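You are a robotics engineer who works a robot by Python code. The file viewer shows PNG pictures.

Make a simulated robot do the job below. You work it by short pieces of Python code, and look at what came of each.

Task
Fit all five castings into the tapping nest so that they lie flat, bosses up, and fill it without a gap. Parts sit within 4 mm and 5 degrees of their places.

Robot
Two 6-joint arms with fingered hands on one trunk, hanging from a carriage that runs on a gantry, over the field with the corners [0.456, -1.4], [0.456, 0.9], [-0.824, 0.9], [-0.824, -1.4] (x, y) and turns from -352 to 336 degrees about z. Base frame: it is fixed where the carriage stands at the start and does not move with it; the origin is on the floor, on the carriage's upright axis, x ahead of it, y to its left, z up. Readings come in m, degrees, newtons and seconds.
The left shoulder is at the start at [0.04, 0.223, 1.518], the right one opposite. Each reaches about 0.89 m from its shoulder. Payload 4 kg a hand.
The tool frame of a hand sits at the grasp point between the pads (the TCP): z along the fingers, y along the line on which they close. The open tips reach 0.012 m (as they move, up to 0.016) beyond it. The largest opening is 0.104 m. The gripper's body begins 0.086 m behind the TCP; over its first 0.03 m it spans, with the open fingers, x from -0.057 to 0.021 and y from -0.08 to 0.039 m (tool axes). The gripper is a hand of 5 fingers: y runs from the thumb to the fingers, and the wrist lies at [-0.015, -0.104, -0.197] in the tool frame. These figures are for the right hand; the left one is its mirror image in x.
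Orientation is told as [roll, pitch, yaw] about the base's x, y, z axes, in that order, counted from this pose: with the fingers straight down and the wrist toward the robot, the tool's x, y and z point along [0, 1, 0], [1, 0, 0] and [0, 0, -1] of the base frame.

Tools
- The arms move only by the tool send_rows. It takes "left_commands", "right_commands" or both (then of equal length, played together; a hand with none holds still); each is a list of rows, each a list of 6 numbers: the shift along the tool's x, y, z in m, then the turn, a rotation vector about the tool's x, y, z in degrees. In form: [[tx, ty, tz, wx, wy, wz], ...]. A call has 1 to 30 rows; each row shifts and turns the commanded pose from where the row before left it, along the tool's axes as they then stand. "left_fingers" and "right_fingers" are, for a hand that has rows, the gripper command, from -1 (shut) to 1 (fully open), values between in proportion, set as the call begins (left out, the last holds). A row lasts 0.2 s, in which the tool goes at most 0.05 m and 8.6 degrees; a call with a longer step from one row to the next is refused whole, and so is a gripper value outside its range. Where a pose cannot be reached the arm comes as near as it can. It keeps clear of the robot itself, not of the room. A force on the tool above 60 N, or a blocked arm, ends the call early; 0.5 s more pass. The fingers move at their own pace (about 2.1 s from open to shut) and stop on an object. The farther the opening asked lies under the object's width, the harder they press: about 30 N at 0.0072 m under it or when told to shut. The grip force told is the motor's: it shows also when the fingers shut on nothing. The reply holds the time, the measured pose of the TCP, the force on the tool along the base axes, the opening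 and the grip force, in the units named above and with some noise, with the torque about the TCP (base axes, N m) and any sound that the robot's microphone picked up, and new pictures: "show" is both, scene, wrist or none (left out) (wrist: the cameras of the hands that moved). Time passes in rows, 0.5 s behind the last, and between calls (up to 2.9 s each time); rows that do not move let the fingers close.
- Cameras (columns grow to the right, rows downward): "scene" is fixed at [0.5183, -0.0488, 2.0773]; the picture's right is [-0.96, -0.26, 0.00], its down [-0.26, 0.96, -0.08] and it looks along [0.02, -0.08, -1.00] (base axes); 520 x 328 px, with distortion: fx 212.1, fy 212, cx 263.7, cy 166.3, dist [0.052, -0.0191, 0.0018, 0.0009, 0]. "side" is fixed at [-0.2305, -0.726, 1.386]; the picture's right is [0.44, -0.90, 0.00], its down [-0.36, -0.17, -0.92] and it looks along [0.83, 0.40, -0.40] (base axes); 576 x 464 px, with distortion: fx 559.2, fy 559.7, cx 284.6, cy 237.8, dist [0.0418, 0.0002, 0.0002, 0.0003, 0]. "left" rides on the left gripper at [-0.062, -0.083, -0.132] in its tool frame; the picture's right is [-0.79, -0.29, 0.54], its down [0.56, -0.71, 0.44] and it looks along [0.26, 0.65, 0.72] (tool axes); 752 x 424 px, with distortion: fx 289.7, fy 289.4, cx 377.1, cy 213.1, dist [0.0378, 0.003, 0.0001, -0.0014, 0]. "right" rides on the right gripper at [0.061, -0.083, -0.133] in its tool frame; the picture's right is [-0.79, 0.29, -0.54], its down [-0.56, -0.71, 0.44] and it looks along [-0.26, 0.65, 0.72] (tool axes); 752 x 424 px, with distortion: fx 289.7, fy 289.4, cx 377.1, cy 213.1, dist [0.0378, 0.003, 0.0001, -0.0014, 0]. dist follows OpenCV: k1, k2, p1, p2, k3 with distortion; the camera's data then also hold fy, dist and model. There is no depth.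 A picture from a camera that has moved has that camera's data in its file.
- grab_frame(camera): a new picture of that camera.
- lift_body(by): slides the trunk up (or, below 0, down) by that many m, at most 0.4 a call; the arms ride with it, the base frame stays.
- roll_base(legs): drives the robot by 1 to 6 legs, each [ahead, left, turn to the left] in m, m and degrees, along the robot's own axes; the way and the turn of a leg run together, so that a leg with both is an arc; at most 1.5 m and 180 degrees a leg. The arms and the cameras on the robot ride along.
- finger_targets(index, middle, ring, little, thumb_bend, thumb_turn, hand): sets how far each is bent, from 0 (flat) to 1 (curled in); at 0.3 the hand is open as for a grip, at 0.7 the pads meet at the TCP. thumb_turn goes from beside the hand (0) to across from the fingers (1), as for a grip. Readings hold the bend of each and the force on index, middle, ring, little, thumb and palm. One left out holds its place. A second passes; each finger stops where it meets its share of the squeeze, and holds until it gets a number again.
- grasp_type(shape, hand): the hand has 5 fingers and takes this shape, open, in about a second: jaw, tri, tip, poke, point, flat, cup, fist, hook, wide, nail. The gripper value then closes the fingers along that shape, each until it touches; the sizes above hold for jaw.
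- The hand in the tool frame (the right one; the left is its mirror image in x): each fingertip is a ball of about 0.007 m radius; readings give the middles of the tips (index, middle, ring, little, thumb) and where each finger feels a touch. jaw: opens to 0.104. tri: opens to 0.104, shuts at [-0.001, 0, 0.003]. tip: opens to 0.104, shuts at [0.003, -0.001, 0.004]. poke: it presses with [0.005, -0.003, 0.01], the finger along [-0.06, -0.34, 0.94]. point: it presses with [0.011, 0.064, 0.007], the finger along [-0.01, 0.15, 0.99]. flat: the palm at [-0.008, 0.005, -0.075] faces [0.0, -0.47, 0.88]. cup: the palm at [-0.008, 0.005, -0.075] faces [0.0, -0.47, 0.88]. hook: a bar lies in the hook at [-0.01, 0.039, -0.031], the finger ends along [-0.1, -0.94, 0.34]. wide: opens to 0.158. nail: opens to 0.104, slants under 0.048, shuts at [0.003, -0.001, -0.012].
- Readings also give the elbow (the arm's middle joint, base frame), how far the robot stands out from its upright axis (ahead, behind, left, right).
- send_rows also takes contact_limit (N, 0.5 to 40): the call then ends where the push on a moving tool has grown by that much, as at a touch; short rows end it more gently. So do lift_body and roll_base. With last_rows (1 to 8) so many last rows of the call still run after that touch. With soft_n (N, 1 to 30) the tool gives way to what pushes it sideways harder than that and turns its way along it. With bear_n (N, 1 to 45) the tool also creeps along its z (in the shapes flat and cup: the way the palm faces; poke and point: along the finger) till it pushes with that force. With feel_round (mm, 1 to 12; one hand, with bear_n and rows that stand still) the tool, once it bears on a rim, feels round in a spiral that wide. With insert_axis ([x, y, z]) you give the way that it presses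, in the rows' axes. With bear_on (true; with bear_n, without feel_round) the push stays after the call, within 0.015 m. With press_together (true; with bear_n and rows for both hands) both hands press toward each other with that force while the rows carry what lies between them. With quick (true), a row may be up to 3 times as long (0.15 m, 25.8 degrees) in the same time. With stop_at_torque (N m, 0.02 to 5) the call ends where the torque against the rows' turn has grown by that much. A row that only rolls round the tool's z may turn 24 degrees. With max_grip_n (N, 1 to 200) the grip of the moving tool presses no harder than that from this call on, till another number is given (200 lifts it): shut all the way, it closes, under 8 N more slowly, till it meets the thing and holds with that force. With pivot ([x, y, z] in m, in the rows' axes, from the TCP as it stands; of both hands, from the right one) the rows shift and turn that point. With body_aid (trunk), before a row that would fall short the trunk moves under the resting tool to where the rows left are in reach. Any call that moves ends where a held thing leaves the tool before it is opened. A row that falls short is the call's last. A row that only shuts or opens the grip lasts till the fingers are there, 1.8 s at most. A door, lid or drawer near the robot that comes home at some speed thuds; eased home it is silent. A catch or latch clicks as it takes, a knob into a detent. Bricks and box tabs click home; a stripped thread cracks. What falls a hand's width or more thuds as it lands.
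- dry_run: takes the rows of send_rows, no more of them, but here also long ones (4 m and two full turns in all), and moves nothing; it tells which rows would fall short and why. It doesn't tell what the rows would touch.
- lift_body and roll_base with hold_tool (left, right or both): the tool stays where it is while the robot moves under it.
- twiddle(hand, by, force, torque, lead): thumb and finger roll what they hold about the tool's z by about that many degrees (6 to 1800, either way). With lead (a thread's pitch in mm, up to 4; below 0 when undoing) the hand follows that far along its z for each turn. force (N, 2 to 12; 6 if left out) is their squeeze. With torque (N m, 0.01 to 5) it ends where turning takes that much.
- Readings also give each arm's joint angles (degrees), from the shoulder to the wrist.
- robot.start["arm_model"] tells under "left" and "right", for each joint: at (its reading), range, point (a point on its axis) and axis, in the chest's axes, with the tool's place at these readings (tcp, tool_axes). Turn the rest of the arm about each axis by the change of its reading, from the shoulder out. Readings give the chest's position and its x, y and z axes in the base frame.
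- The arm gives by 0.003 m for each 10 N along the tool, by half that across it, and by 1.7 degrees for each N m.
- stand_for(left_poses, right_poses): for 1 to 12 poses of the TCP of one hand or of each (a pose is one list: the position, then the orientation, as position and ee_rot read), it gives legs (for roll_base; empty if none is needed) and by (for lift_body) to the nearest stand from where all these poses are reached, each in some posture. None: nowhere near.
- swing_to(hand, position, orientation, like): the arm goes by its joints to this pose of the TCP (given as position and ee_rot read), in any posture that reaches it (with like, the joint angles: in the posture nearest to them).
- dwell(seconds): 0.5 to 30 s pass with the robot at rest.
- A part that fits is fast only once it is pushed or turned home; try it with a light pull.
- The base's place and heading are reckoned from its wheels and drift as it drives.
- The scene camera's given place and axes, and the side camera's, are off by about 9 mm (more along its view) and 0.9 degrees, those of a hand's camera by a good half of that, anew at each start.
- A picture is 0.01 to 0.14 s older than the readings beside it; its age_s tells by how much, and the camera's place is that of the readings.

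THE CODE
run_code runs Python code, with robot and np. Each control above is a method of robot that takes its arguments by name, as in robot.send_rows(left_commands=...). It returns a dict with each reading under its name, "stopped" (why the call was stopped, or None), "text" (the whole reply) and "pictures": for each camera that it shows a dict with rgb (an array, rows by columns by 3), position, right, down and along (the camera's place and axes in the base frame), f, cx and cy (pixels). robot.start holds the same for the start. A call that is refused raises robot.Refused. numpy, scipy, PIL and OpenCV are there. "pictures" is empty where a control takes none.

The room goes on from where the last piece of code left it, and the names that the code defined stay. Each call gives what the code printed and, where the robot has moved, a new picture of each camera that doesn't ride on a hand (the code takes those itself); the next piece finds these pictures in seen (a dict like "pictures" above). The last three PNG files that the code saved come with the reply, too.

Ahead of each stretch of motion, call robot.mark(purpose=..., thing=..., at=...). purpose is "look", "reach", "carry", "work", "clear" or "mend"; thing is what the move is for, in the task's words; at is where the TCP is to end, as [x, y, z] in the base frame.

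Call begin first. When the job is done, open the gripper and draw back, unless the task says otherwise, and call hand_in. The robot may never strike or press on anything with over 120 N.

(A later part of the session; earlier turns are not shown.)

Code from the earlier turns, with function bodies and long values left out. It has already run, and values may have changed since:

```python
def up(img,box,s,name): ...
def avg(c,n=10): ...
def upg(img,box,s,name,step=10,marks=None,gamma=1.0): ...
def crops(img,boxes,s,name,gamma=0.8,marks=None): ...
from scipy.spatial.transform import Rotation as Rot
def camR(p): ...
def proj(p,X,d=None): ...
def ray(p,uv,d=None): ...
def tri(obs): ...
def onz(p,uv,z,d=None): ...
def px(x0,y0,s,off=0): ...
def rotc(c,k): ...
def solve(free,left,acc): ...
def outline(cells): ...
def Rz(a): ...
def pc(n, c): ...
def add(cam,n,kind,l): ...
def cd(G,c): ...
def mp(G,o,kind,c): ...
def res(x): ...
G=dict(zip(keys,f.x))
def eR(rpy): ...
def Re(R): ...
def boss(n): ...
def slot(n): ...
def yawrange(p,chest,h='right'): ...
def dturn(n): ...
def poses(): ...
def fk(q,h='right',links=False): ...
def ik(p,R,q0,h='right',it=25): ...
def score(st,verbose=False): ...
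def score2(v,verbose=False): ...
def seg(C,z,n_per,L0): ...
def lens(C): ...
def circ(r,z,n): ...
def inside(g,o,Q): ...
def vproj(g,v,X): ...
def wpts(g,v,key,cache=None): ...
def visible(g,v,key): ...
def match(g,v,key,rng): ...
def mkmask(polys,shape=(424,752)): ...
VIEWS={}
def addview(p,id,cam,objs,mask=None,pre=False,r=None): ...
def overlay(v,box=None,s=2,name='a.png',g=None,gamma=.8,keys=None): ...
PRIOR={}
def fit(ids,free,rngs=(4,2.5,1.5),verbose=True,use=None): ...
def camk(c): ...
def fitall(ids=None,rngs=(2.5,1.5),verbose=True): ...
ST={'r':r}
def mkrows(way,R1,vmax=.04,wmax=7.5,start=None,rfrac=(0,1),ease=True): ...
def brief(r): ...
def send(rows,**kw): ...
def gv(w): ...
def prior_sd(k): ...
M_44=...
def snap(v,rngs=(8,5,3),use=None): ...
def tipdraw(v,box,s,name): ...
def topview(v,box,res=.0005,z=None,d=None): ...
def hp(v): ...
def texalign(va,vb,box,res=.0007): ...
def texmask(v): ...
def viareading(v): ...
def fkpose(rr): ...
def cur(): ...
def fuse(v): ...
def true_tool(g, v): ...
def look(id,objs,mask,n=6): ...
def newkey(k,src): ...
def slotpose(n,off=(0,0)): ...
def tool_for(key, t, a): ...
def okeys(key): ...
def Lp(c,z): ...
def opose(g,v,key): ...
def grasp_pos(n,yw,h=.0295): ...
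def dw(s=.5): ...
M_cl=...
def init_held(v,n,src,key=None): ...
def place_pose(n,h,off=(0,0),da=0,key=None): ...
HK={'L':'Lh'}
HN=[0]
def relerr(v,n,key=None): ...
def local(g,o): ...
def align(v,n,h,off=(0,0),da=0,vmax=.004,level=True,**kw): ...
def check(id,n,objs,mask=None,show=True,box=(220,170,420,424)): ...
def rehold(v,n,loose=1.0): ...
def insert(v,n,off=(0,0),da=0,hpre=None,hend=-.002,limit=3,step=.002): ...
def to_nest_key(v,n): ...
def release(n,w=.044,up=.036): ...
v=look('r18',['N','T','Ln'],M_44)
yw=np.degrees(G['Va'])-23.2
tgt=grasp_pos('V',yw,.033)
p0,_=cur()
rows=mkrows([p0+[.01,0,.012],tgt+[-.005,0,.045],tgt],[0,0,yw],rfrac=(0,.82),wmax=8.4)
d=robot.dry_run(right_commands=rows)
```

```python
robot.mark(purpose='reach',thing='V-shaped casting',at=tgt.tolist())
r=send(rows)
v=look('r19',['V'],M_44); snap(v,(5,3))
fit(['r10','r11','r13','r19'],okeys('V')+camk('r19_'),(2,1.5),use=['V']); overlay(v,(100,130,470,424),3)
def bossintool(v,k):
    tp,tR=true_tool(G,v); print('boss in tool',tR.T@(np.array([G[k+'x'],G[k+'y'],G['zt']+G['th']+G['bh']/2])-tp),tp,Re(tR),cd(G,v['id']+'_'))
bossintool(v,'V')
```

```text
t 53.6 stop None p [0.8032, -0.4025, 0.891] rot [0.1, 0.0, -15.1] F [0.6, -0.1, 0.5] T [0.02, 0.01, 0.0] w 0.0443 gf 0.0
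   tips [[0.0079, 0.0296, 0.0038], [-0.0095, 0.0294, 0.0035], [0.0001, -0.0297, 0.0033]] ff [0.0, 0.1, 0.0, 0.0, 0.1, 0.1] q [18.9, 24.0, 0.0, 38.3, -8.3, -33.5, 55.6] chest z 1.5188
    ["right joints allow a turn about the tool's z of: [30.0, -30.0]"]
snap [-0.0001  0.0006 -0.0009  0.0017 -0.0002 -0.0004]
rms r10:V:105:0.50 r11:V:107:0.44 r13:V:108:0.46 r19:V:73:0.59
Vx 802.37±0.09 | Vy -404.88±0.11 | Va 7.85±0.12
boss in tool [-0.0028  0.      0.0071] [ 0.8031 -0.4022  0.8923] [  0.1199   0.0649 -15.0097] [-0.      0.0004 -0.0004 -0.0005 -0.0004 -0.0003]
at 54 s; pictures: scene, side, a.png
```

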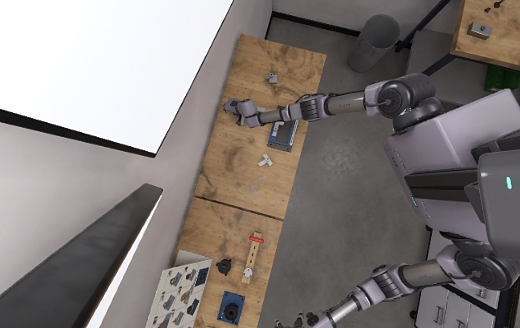

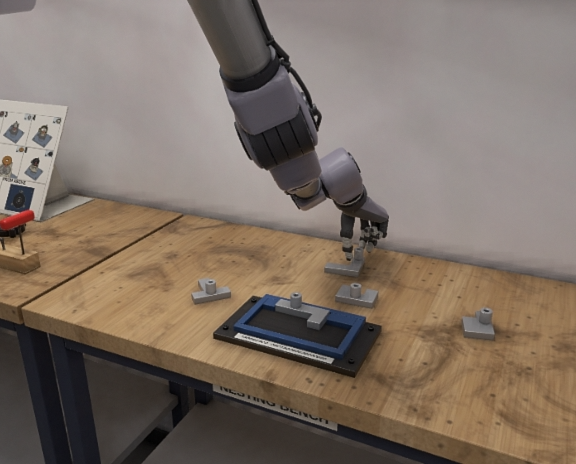

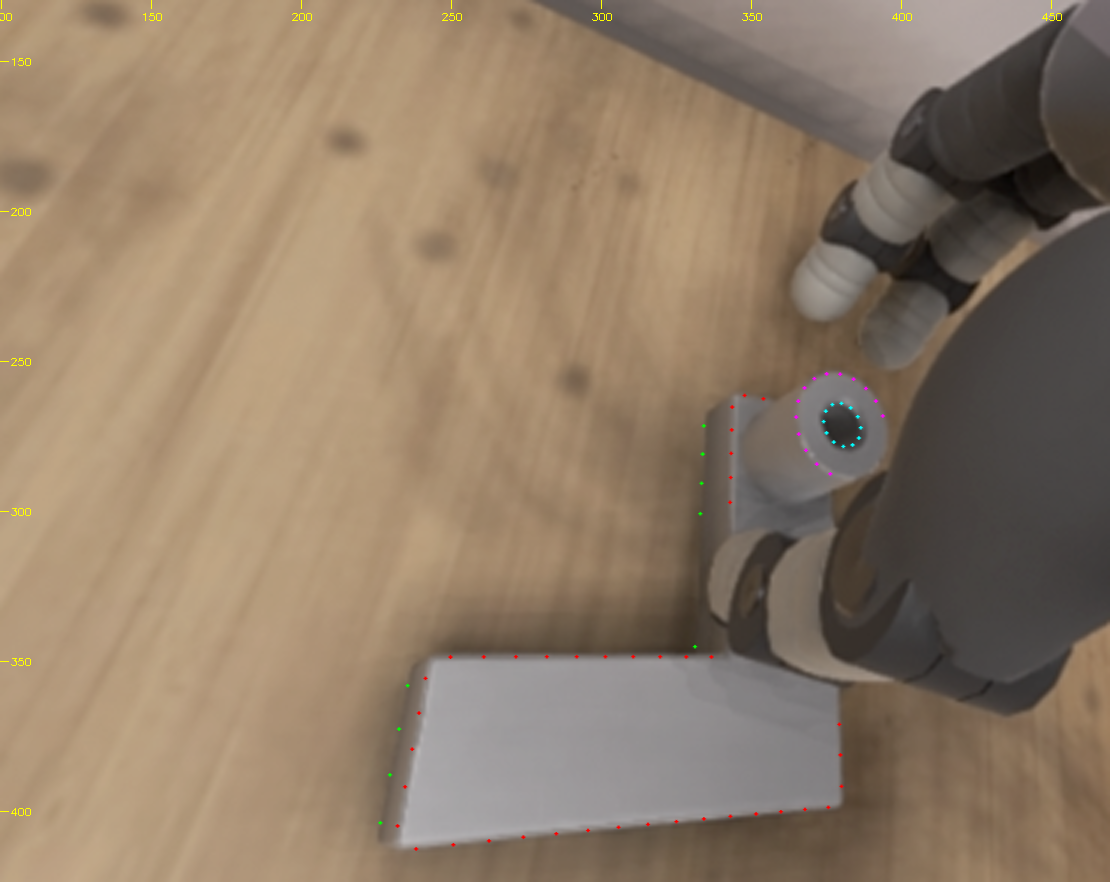

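```python
def grasp_pos(n,yw,h=.0295):
    return np.array([G[n+'x'],G[n+'y'],G['zt']+h])-eR([0,0,yw])@np.array([-.0012,-.0003,0])
def close(v,k,yw):
    tgt=grasp_pos(k,yw,.0273); robot.mark(purpose='reach',thing=k[0]+'-shaped casting',at=tgt.tolist())
    rows=mkrows([tgt],[0,0,yw],start=true_tool(G,v)); print(np.round(rows,4))
    return send(rows+[[0]*6]*10,right_fingers=-1,max_grip_n=20)
r=close(v,'V',yw)
v=look('r20',['Vg'],M_cl); newkey('Vg','V')
for i in range(6): G['r20_%d'%i]=G['r19_%d'%i]
fit(['r20'],okeys('Vg'),(6,4,2,1.5)); init_held(v,'V','Vg'); HK['V']='Vh'; overlay(v,(200,190,440,424),4)
s=avg('side',6); upg(s['rgb'],(310,215,400,290),11,'b.png',gamma=.8)
```

```text
[[-0.0016  0.0003  0.0041 -0.0652 -0.1198  0.2585]]
t 56.1 stop None p [0.8032, -0.4046, 0.888] rot [0.1, -0.2, -15.6] F [-0.1, -0.3, -0.1] T [-0.02, -0.02, 0.02] w 0.0122 gf 19.7
   tips [[0.0074, 0.0142, 0.0044], [-0.0102, 0.0125, 0.0044], [-0.0004, -0.0118, 0.0025]] ff [9.3, 10.6, 0.1, 0.0, 18.5, 0.1] q [19.5, 23.8, 0.0, 36.4, -9.5, -32.4, 56.9] chest z 1.5188
    ["right joints allow a turn about the tool's z of: [30.0, -30.0]", 'right_mean force: [-0.08, -0.33, 0.1]', 'right_touch: [[0.0037, 0.0104, 0.0036], [-0.0057, 0.01, 0.0059], -, -, [-0.0001, -0.0067, 0.0017]]']
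rms r20:Vg:75:0.55
Vgx 804.56±0.09 | Vgy -405.87±0.13 | Vga 5.97±0.15
held [-0.0014  0.0026  0.0035] [ 0.0494 -0.0951 21.5012]
at 56 s; pictures: scene, side, a.png, b.png
```

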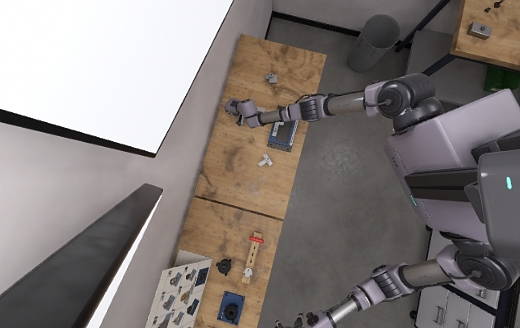

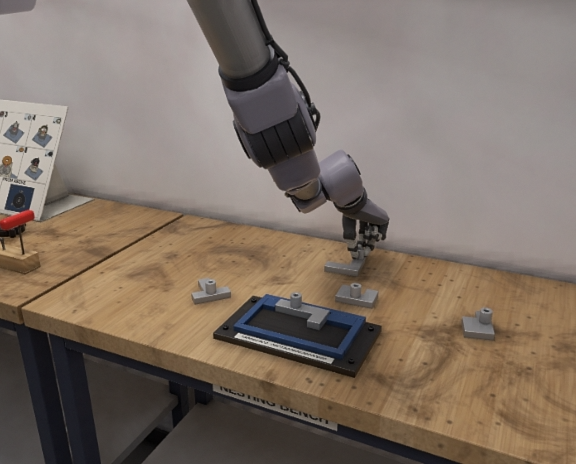

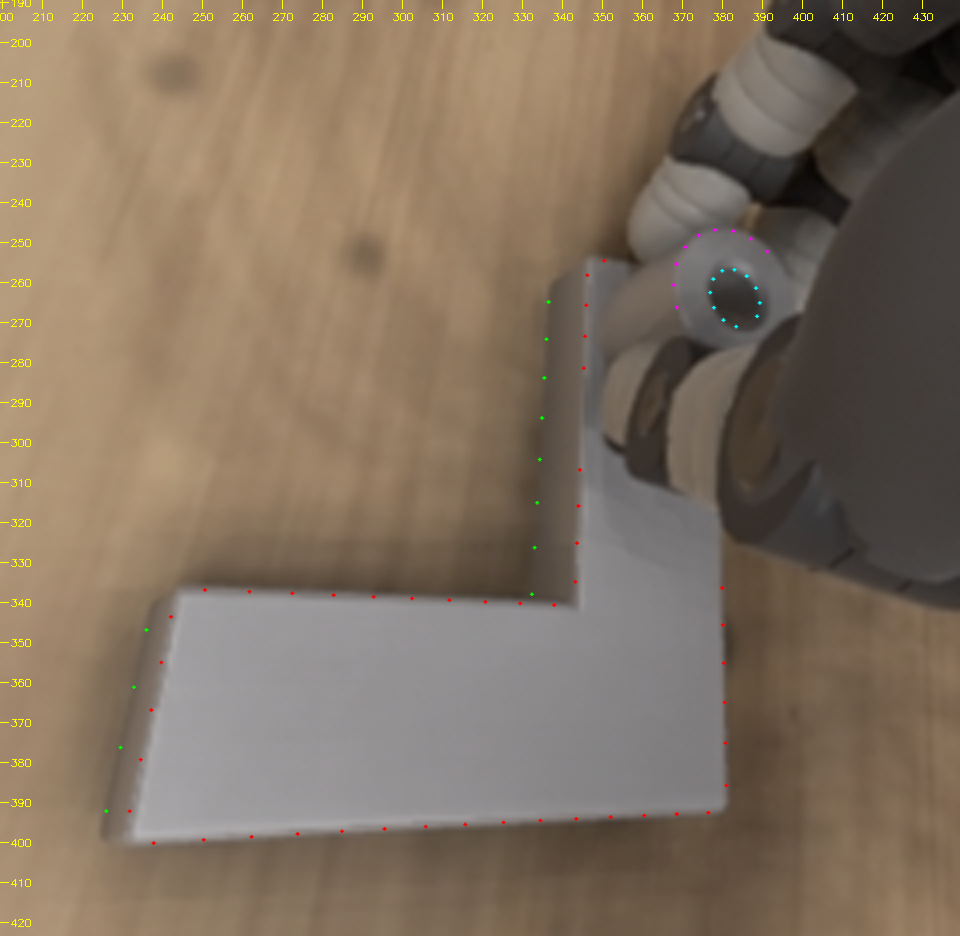

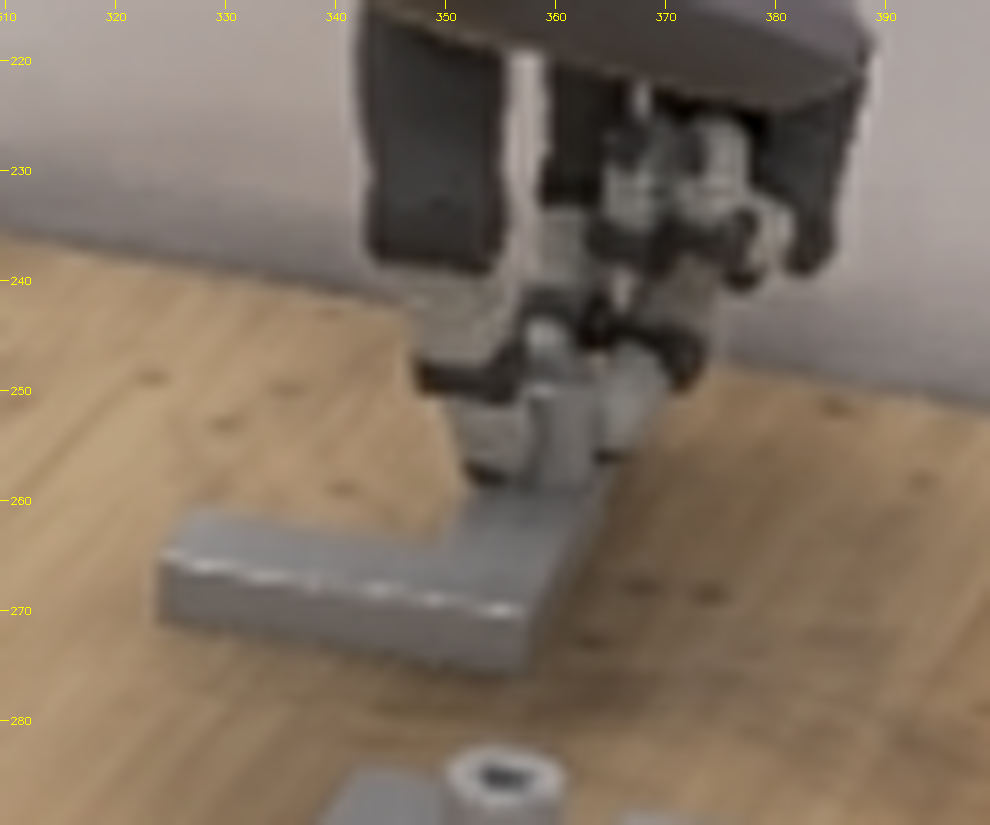

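```python
def testlift(id,n,objs=[]):
    p0,_=cur(); robot.mark(purpose='carry',thing=n+'-shaped casting',at=(p0+[0,0,.008]).tolist())
    r=send([[0,0,-.002,0,0,0],[0,0,-.003,0,0,0],[0,0,-.003,0,0,0]])
    v=look(id,objs+[HK[n]],M_cl); k=rehold(v,n,3); print({s:round(G[k+s]*(1000 if s in 'xyz' else 57.3),2) for s in ['x','y','z','a','rx','ry']}); return v
v=testlift('r21','V'); overlay(v,(200,190,440,424),4)
s=avg('side',6); upg(s['rgb'],(310,215,400,290),11,'b.png',gamma=.8)
```

```text
t 57.2 stop None p [0.8042, -0.4049, 0.897] rot [0.1, -0.2, -15.6] F [-0.1, -0.2, -1.3] T [-0.03, -0.03, 0.04] w 0.0112 gf 20.3
   tips [[0.0068, 0.0128, 0.0036], [-0.0102, 0.0125, 0.0044], [0.0, -0.0122, 0.0032]] ff [9.2, 9.9, 0.0, 0.0, 17.3, 0.0] q [18.0, 24.3, 0.0, 40.4, -8.1, -35.0, 56.2] chest z 1.5188
    ["right joints allow a turn about the tool's z of: [30.0, -40.0]", 'right_touch: [[0.0034, 0.0107, 0.0046], [-0.0059, 0.0101, 0.0059], -, -, [-0.0003, -0.0071, 0.003]]']
{'x': np.float64(-1.71), 'y': np.float64(2.6), 'z': np.float64(4.45), 'a': np.float64(21.51), 'rx': np.float64(-0.13), 'ry': np.float64(0.93)}
at 57 s; pictures: scene, side, a.png, b.png
```

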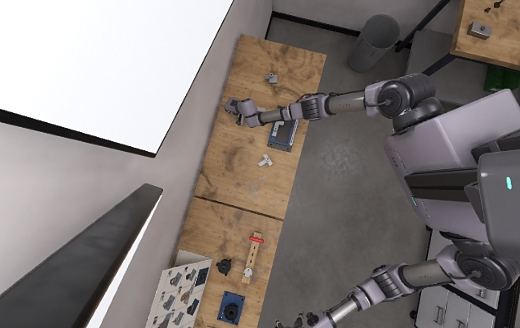

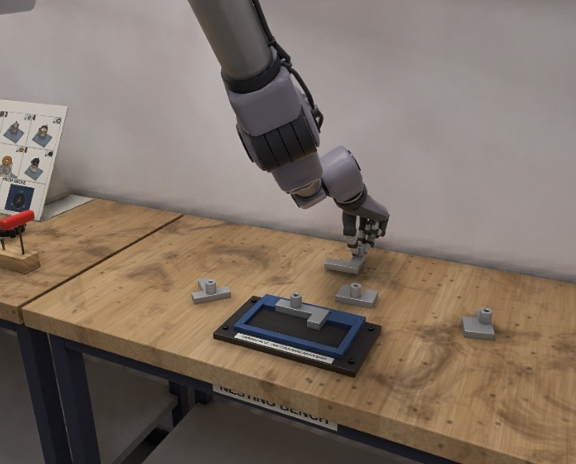

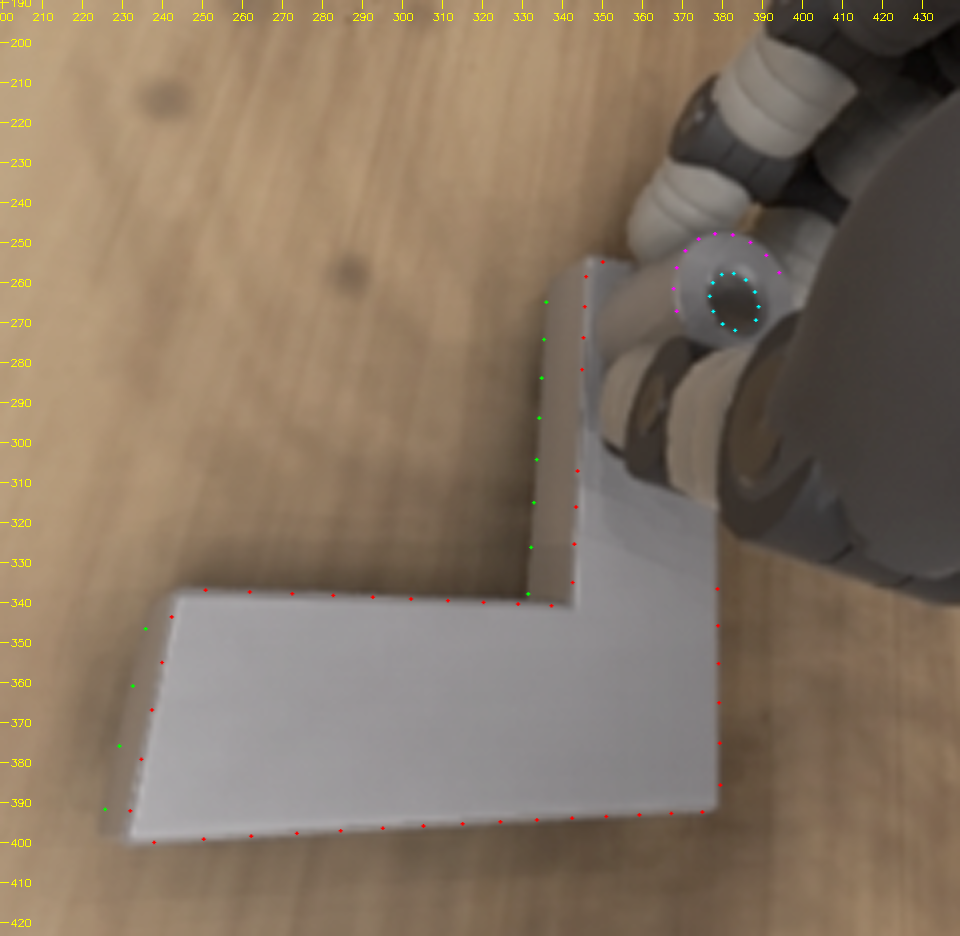

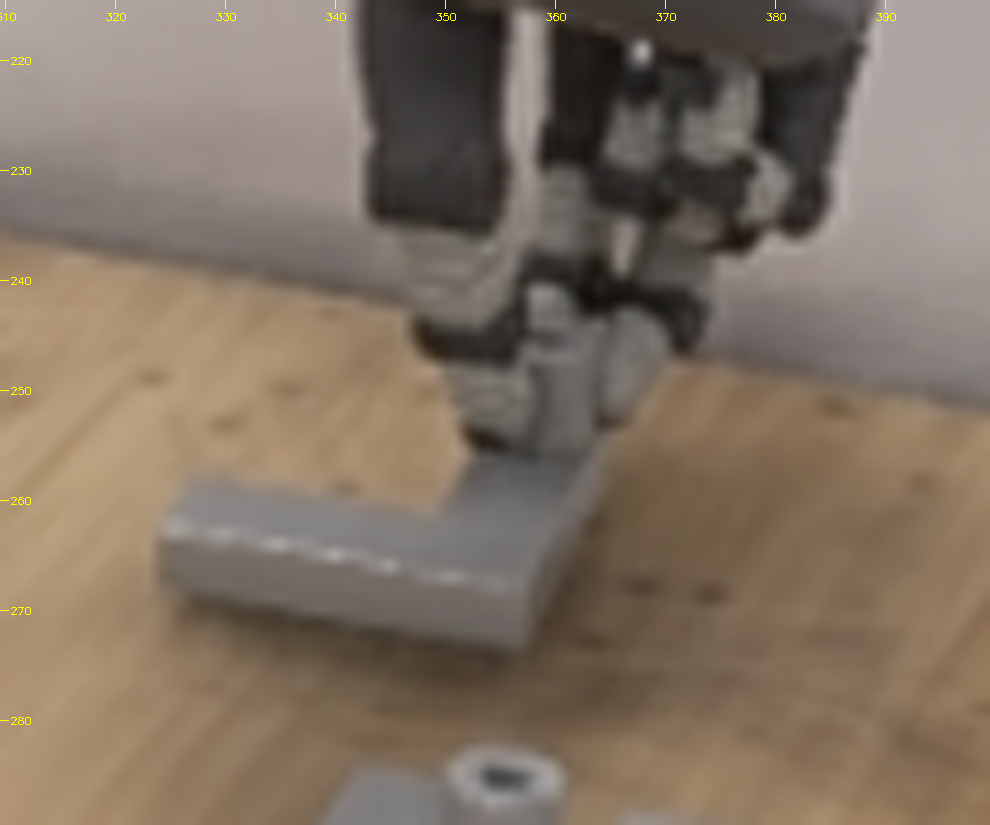

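```python
HTOP=G['wh']-G['zn']-.0011   # model base height at which the true underside is level with the wall tops
print('HTOP',HTOP)
tp,tR=place_pose('V',HTOP+.005,(0,.0008),key=HK['V']); e=Re(tR); e[:2]*=.5; print(tp,e)
p0,_=cur(); zc=.944
rows=mkrows([[p0[0],p0[1],zc],[tp[0],tp[1],zc],tp],e,vmax=.025,rfrac=(.15,.85)); print(len(rows))
print(robot.dry_run(right_commands=rows)['text'])
robot.mark(purpose='carry',thing='V-shaped casting',at=tp.tolist())
r=send(rows)
v=look('r22',['N','Ln','U',HK['V']],M_cl); snap(v,(4,3),use=['N','Ln','U']); rehold(v,'V',2)
M,b=fitall(verbose=False); relerr(v,'V'); relerr(v,'L','Ln'); print({s:round(G[HK['V']+s]*(1000 if s in 'xyz' else 57.3),2) for s in ['x','y','z','a','rx','ry']})
overlay(v,(100,100,470,424),4)
```

```text
HTOP 0.007881320504209694
[ 0.5221 -0.4679  0.9147] [ -0.463   0.063 -21.46 ]
18
every row is in reach
right fingertips at the last pose, as now bent (base frame): [[0.537, -0.468, 0.91], [0.531, -0.483, 0.91], [0.509, -0.493, 0.981], [0.501, -0.506, 0.986], [0.511, -0.465, 0.911]]
t 61.2 stop None p [0.5216, -0.469, 0.9149] rot [-0.5, 0.3, -21.0] F [0.5, -0.6, -1.8] T [-0.02, -0.04, 0.02] w 0.0111 gf 19.9
   tips [[0.0067, 0.0134, 0.0031], [-0.0102, 0.0125, 0.0044], [0.0, -0.0122, 0.0032]] ff [9.7, 10.0, 0.0, 0.0, 17.1, 0.0] q [-37.9, 23.4, 0.0, 99.4, -22.2, -51.6, 87.8] chest z 1.5188
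    ["right joints allow a turn about the tool's z of: [110.0, -60.0]", 'right_touch: [[0.0044, 0.0101, 0.0034], [-0.0061, 0.0095, 0.006], -, -, [0.0001, -0.0065, 0.0033]]']
snap [ 0.0015 -0.0002  0.0004 -0.0009 -0.0076 -0.0018]
V offset mm [-0.5255  0.954  12.4251] rot [ 0.558  -0.5388 -1.1493] corner dx -0.77 0.68 dy 0.71 2.16 dz 11.75 12.67
L offset mm [0.2217 0.3465 0.    ] rot [ 0.      0.     -0.3823] corner dx -0.18 0.46 dy 0.27 0.59 dz 0.0 0.0
{'x': np.float64(-1.36), 'y': np.float64(2.31), 'z': np.float64(4.4), 'a': np.float64(19.88), 'rx': np.float64(-0.65), 'ry': np.float64(1.23)}
at 61 s; pictures: scene, side, a.png
```

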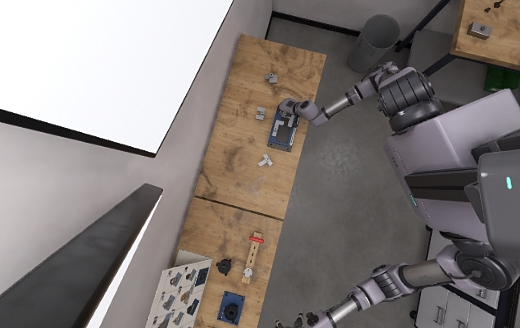

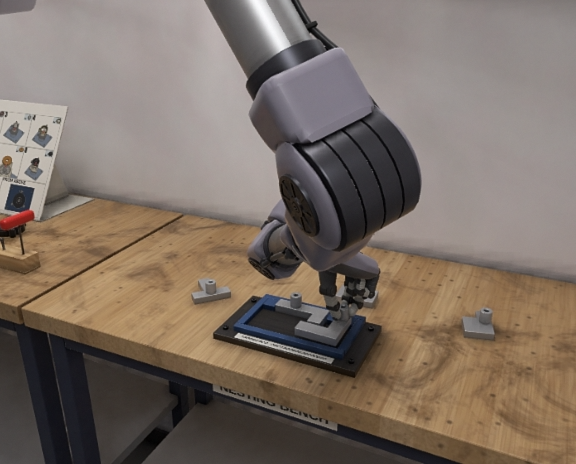

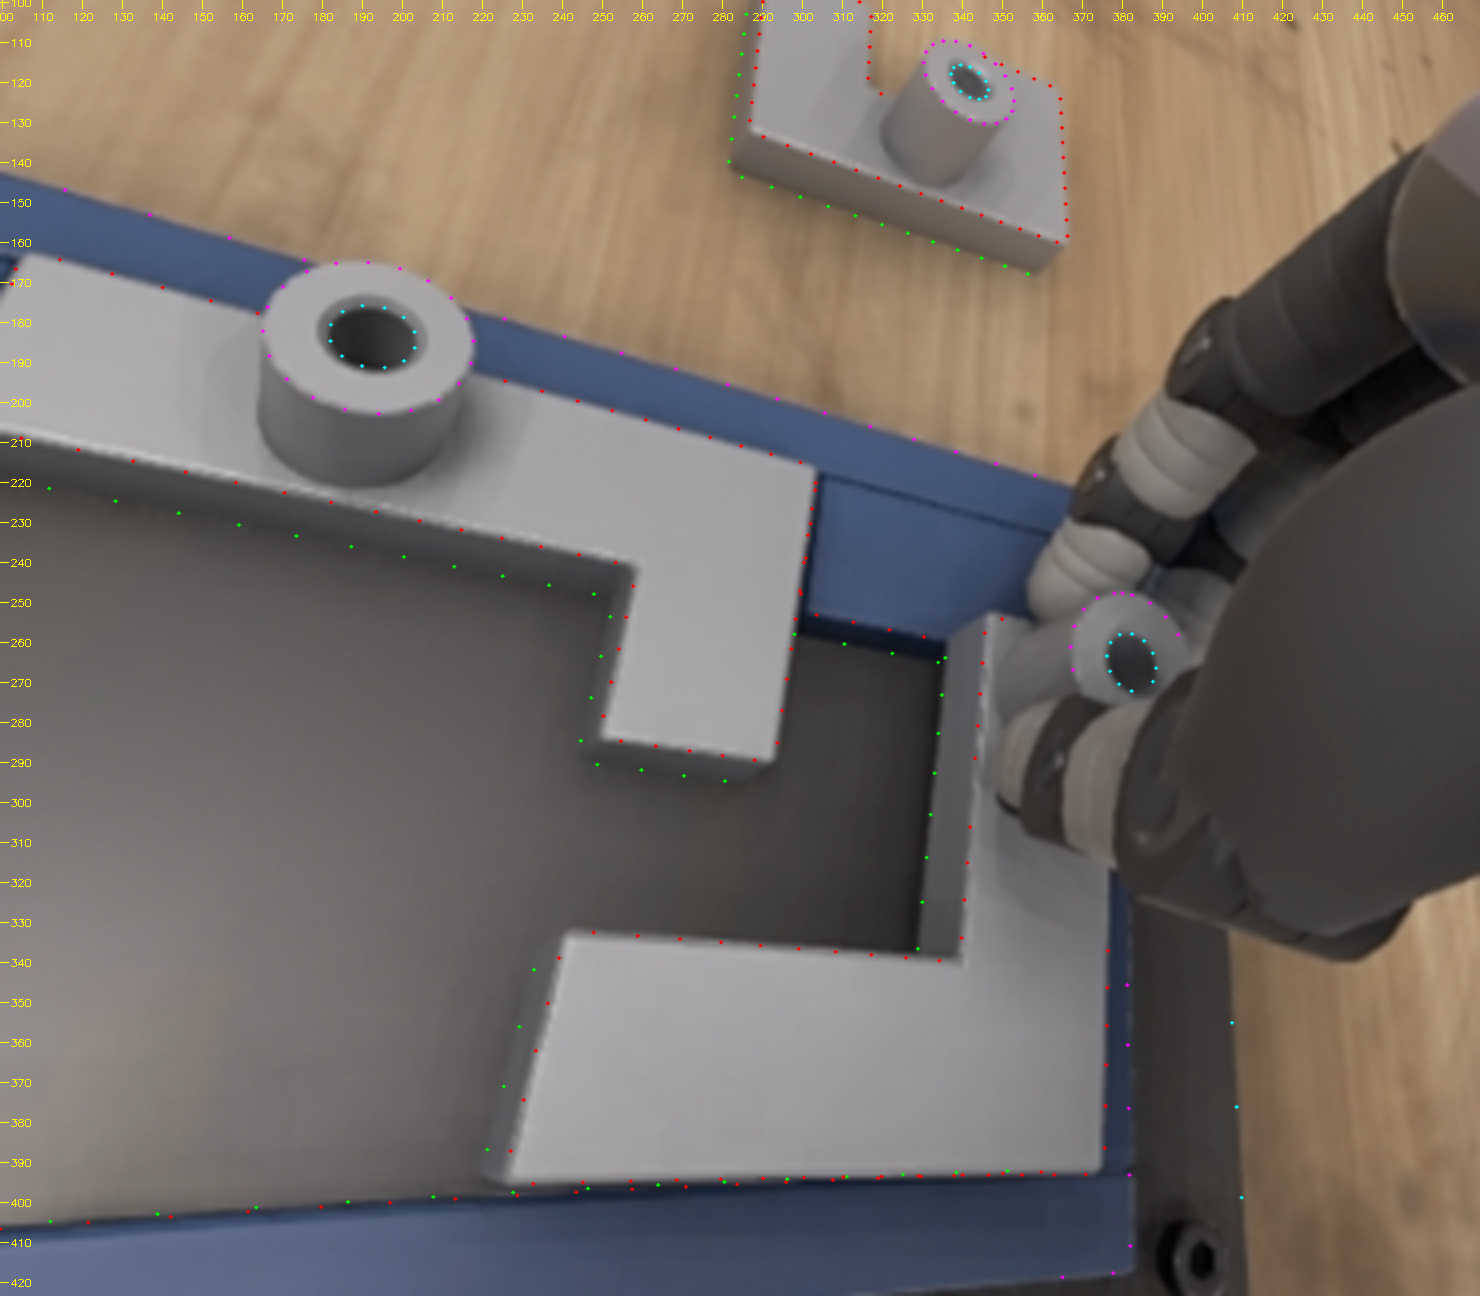

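```python
r=insert(v,'V',off=(0,.0005),hpre=HTOP+.003)
v=check('r23','V',['N','Ln','U'],box=(150,170,440,424))
```

```text
move mm [ 0.7561 -0.2138 -1.5467] deg [-0.4955  0.2221  1.1406]
t 63.2 stop None p [0.5221, -0.4706, 0.9001] rot [-1.2, 0.3, -20.2] F [1.0, -0.4, 1.0] T [0.0, -0.02, -0.01] w 0.0111 gf 20.2
   tips [[0.0067, 0.0134, 0.0031], [-0.0101, 0.0126, 0.0024], [0.0014, -0.012, 0.0035]] ff [10.5, 11.2, 0.0, 0.1, 17.7, 0.0] q [-36.4, 22.4, 0.0, 96.0, -23.1, -49.4, 86.7] chest z 1.5189
    ["right joints allow a turn about the tool's z of: [120.0, -50.0]", 'right_touch: [[0.0049, 0.0102, 0.0033], [-0.0056, 0.01, 0.0051], -, -, [0.0005, -0.0069, 0.0029]]']
snap [ 0.0005  0.0002 -0.0007 -0.0006 -0.0031 -0.0005]
rms r23:N:75:0.72 r23:Ln:101:0.54 r23:U:99:0.45 r23:Vh11:91:0.43
Vh11x -1.09±0.13 | Vh11y 2.02±0.09 | Vh11z 3.62±0.19 | Vh11a 19.77±0.13 | Vh11rx 0.09±0.18 | Vh11ry 0.03±0.18
V offset mm [-0.1024 -0.1538 -0.3861] rot [-0.9416  0.8465 -0.2768] corner dx -0.16 0.18 dy -0.21 0.14 dz -0.84 0.7
at 63 s; pictures: scene, side, a.png
```

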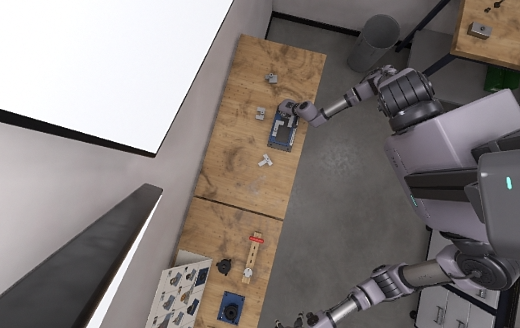

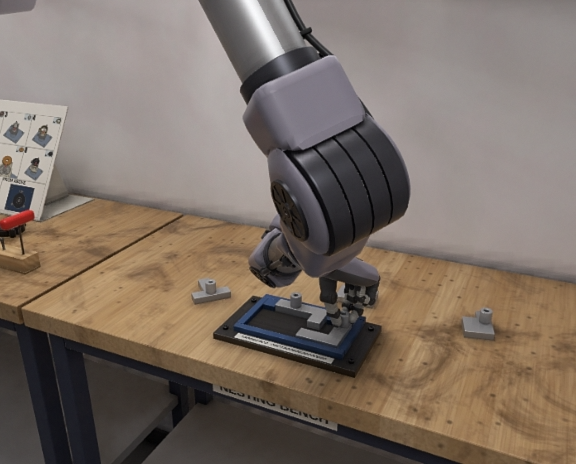

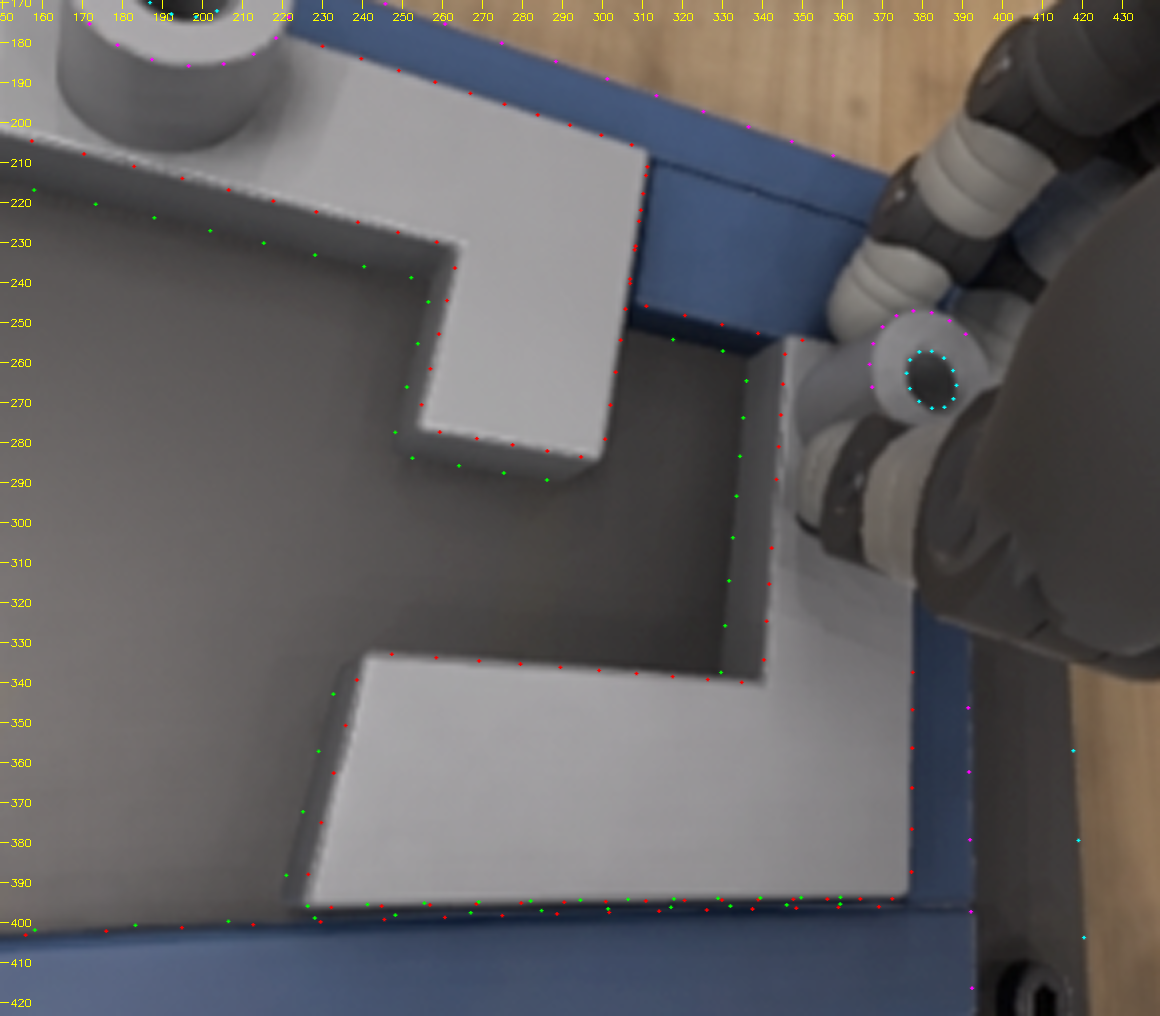

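```python
to_nest_key(v,'V')
r=release('V')
v=look('r24',['N','U','Ln','Vn'],M_44); snap(v,(4,3),use=['N','U','Ln']); fit(['r24'],okeys('Vn'),(4,2.5,1.5)); relerr(v,'V','Vn'); overlay(v,(100,130,440,424),3,'b.png')
yw=np.degrees(G['Pa'])+116.6-180; tgt=grasp_pos('P',yw,.034); p0,_=cur()
rows=mkrows([p0+[.006,-.008,.006],tgt+[-.003,.004,.04],tgt],[0,0,yw],rfrac=(0,.8),vmax=.035); print(len(rows),yw,tgt)
d=robot.dry_run(right_commands=rows); print(d['text'])
if 'every row' in d['text']:
    robot.mark(purpose='reach',thing='P-shaped casting',at=tgt.tolist())
    r=send(rows)
    v=look('r25',['P'],M_44); fit(['r25'],okeys('P'),(7,5,3,2))
    M,b=fitall(verbose=False); overlay(v,(200,180,470,424),4); bossintool(v,'P'); relerr(v,'V','Vn'); relerr(v,'L','Ln')
```

```text
t 66.0 stop None p [0.5219, -0.4698, 0.9353] rot [-1.3, 0.4, -20.1] F [0.0, 0.0, -0.5] T [-0.02, -0.01, -0.01] w 0.0437 gf 0.1
   tips [[0.0081, 0.0287, 0.004], [-0.0104, 0.0285, 0.0038], [0.0, -0.0299, 0.0033]] ff [0.0, 0.1, 0.0, 0.0, 0.1, 0.1] q [-40.0, 25.9, 0.0, 104.4, -19.9, -54.9, 86.8] chest z 1.5188
    ["right joints allow a turn about the tool's z of: [100.0, -60.0]"]
snap [ 0.0006 -0.     -0.0004  0.0004 -0.0028  0.0002]
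rms r24:N:102:0.79 r24:U:102:0.41 r24:Ln:103:0.45 r24:Vn:103:0.38
Vnx 523.71±0.08 | Vny -471.32±0.10 | Vna 0.02±0.14
V offset mm [-0.0095  0.163   0.    ] rot [ 0.      0.     -0.0062] corner dx -0.01 -0.0 dy 0.16 0.17 dz 0.0 0.0
10 -49.57902913341954 [ 0.6561 -0.6786  0.8949]
every row is in reach
right fingertips at the last pose, as now bent (base frame): [[0.683, -0.696, 0.891], [0.669, -0.707, 0.891], [0.633, -0.69, 0.951], [0.619, -0.698, 0.957], [0.638, -0.656, 0.892]]
t 68.4 stop None p [0.6576, -0.6784, 0.8943] rot [0.2, 0.3, -49.4] F [0.1, -1.0, 0.0] T [0.0, -0.01, 0.0] w 0.0437 gf 0.0
   tips [[0.0081, 0.0287, 0.004], [-0.0104, 0.0285, 0.0038], [0.0, -0.0299, 0.0033]] ff [0.0, 0.0, 0.0, 0.0, 0.0, 0.0] q [-22.3, 42.7, 0.0, 61.2, 4.9, -41.7, 99.2] chest z 1.5189
    ["right joints allow a turn about the tool's z of: [60.0, -40.0]"]
rms r25:P:77:0.56
Px 655.50±0.10 | Py -679.39±0.08 | Pa 13.78±0.23
boss in tool [-0.0018 -0.0011  0.0098] [ 0.6574 -0.6791  0.895 ] [  0.22     0.3531 -49.4071] [ 0.      0.     -0.0001 -0.0003 -0.0002 -0.0001]
V offset mm [0.0306 0.3992 0.    ] rot [ 0.      0.     -0.0463] corner dx 0.02 0.08 dy 0.39 0.45 dz 0.0 0.0
L offset mm [0.1958 0.5273 0.    ] rot [ 0.      0.     -0.4119] corner dx -0.24 0.45 dy 0.44 0.79 dz 0.0 0.0
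at 68 s; pictures: scene, side, b.png, a.png
```

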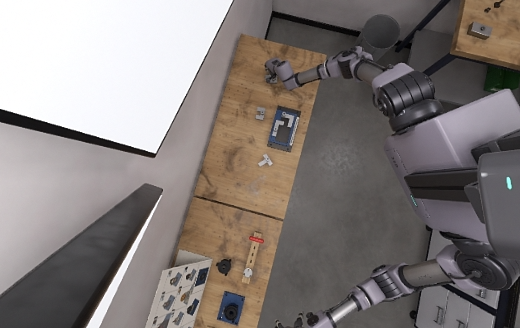

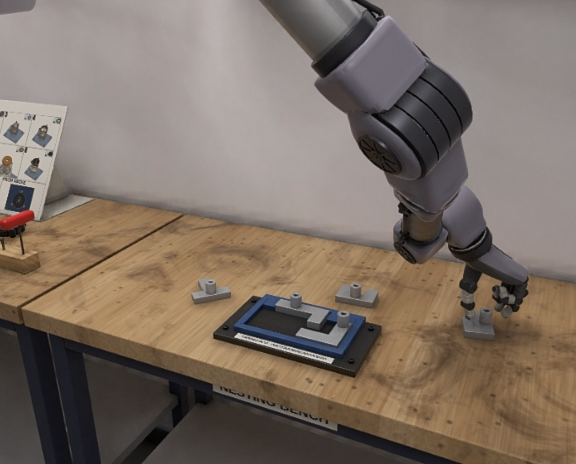

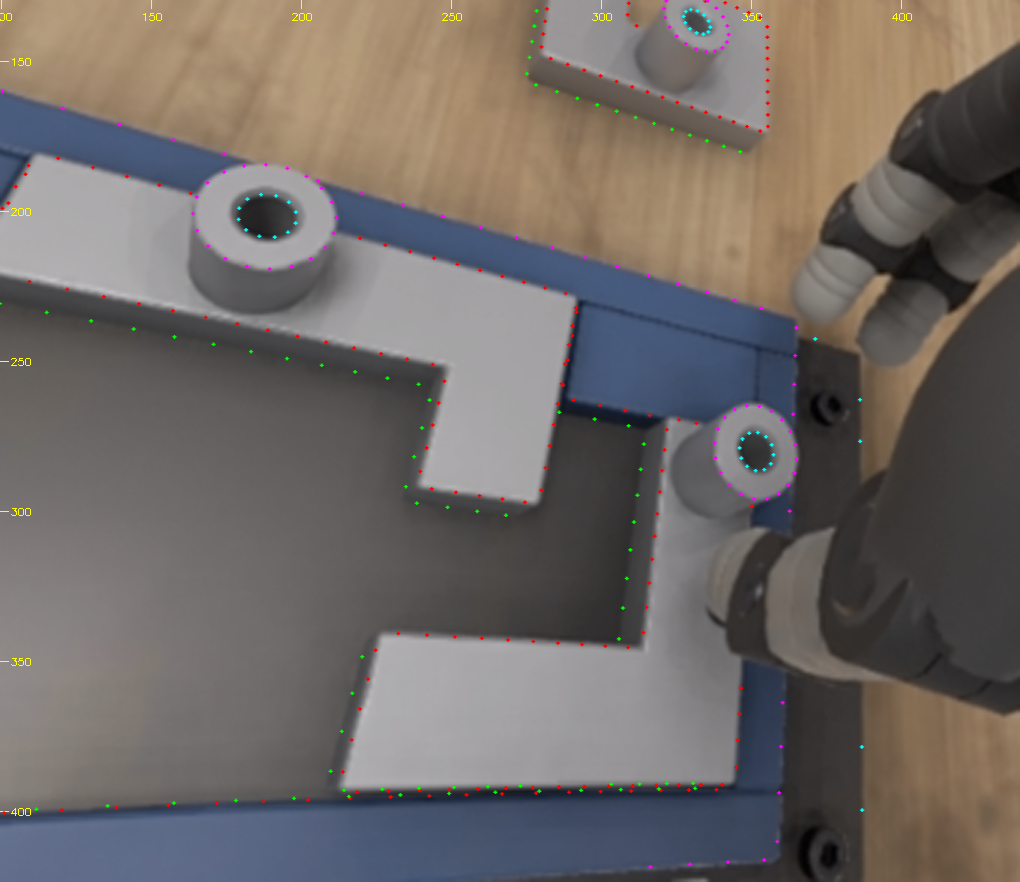

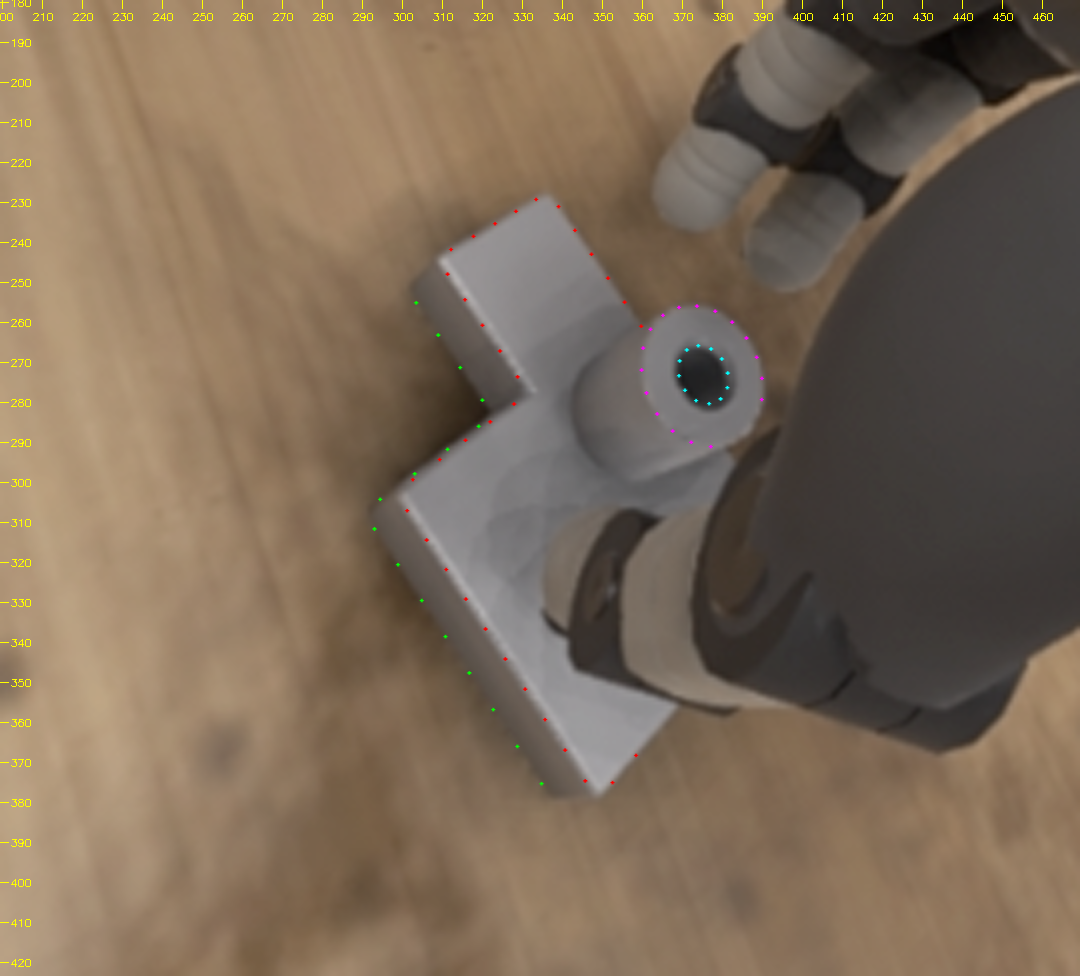

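```python
r=close(v,'P',yw)
v=look('r26',['Pg'],M_cl); newkey('Pg','P')
fit(['r26'],okeys('Pg'),(6,4,2,1.5)); init_held(v,'P','Pg'); HK['P']='Ph'; overlay(v,(250,190,440,424),4)
def mkrows2(way,R1,n,rfrac=(0,1),start=None):
    p0,Ra=start or cur(); e0=Re(Ra); e1=np.array(R1,float)
    A=np.array(mkrows(way,e0,vmax=.002*8,start=(p0,Ra),ease=False)); Ps=np.vstack([p0,p0+np.cumsum(A[:,:3]@Ra.T,0)])
    u=np.linspace(0,1,n+1); ue=.4*u+.6*(1-np.cos(np.pi*u))/2
    Ps=np.c_[[np.interp(ue,np.linspace(0,1,len(Ps)),Ps[:,k]) for k in range(3)]].T
    w=np.clip((u-rfrac[0])/(rfrac[1]-rfrac[0]),0,1); w=.85*w+.15*(1-np.cos(np.pi*w))/2; Rs=[eR(e0+(e1-e0)*x) for x in w]
    rows=np.array([np.r_[Rs[i].T@(Ps[i+1]-Ps[i]),np.degrees(Rot.from_matrix(Rs[i].T@Rs[i+1]).as_rotvec())] for i in range(n)])
    print('max step',np.linalg.norm(rows[:,:3],axis=1).max(),np.linalg.norm(rows[:,3:],axis=1).max()); return rows.tolist()
tp,tR=place_pose('P',HTOP+.009,(0,-.0005),key=HK['P']); e=Re(tR); print(tp,e)
p0,_=cur(); zc=.952
rows=mkrows2([[p0[0],p0[1],zc],[tp[0],tp[1],zc],tp],e,28,rfrac=(.1,.88)); print(robot.dry_run(right_commands=rows)['text'])
```

```text
[[-0.0006 -0.0008  0.0066 -0.3534 -0.2195  0.1713]]
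t 70.8 stop None p [0.6565, -0.6793, 0.8875] rot [-0.3, -0.3, -50.0] F [0.3, -0.1, -0.7] T [-0.02, -0.03, -0.02] w 0.0106 gf 13.9
   tips [[0.0069, 0.0106, 0.004], [-0.0097, 0.0115, 0.0036], [0.0001, -0.014, 0.0029]] ff [6.7, 7.4, 0.0, 0.0, 12.6, 0.0] q [-20.4, 41.2, 0.0, 58.9, 2.4, -41.5, 99.5] chest z 1.5188
    ["right joints allow a turn about the tool's z of: [60.0, -40.0]", 'right_mean force: [-0.03, -0.12, -0.06]', 'right_touch: [[0.0025, 0.0079, 0.0038], [-0.0063, 0.009, 0.0044], -, -, [-0.0001, -0.009, 0.0023]]']
rms r26:Pg:66:0.44
Pgx 655.93±0.11 | Pgy -680.02±0.09 | Pga 13.95±0.25
held [-0.0019  0.0002  0.0025] [ 0.4235  0.1711 63.8553]
[ 0.4981 -0.3295  0.9169] [ -0.1711  -0.4235 116.189 ]
max step 0.021746417201471937 8.2552254095564
right hand would fall short: row 12, 13 (row 12: the arm can't take that pose from this posture; short by 0.013 m and 6.0 degrees; another posture of the arm reaches the last pose; with body_aid the robot looks for a place from which the rows are in reach)
right fingertips at the last pose, as now bent (base frame): [[0.487, -0.322, 0.913], [0.501, -0.314, 0.914], [0.524, -0.324, 0.981], [0.539, -0.32, 0.986], [0.503, -0.342, 0.914]]
at 71 s; pictures: scene, side, a.png
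```

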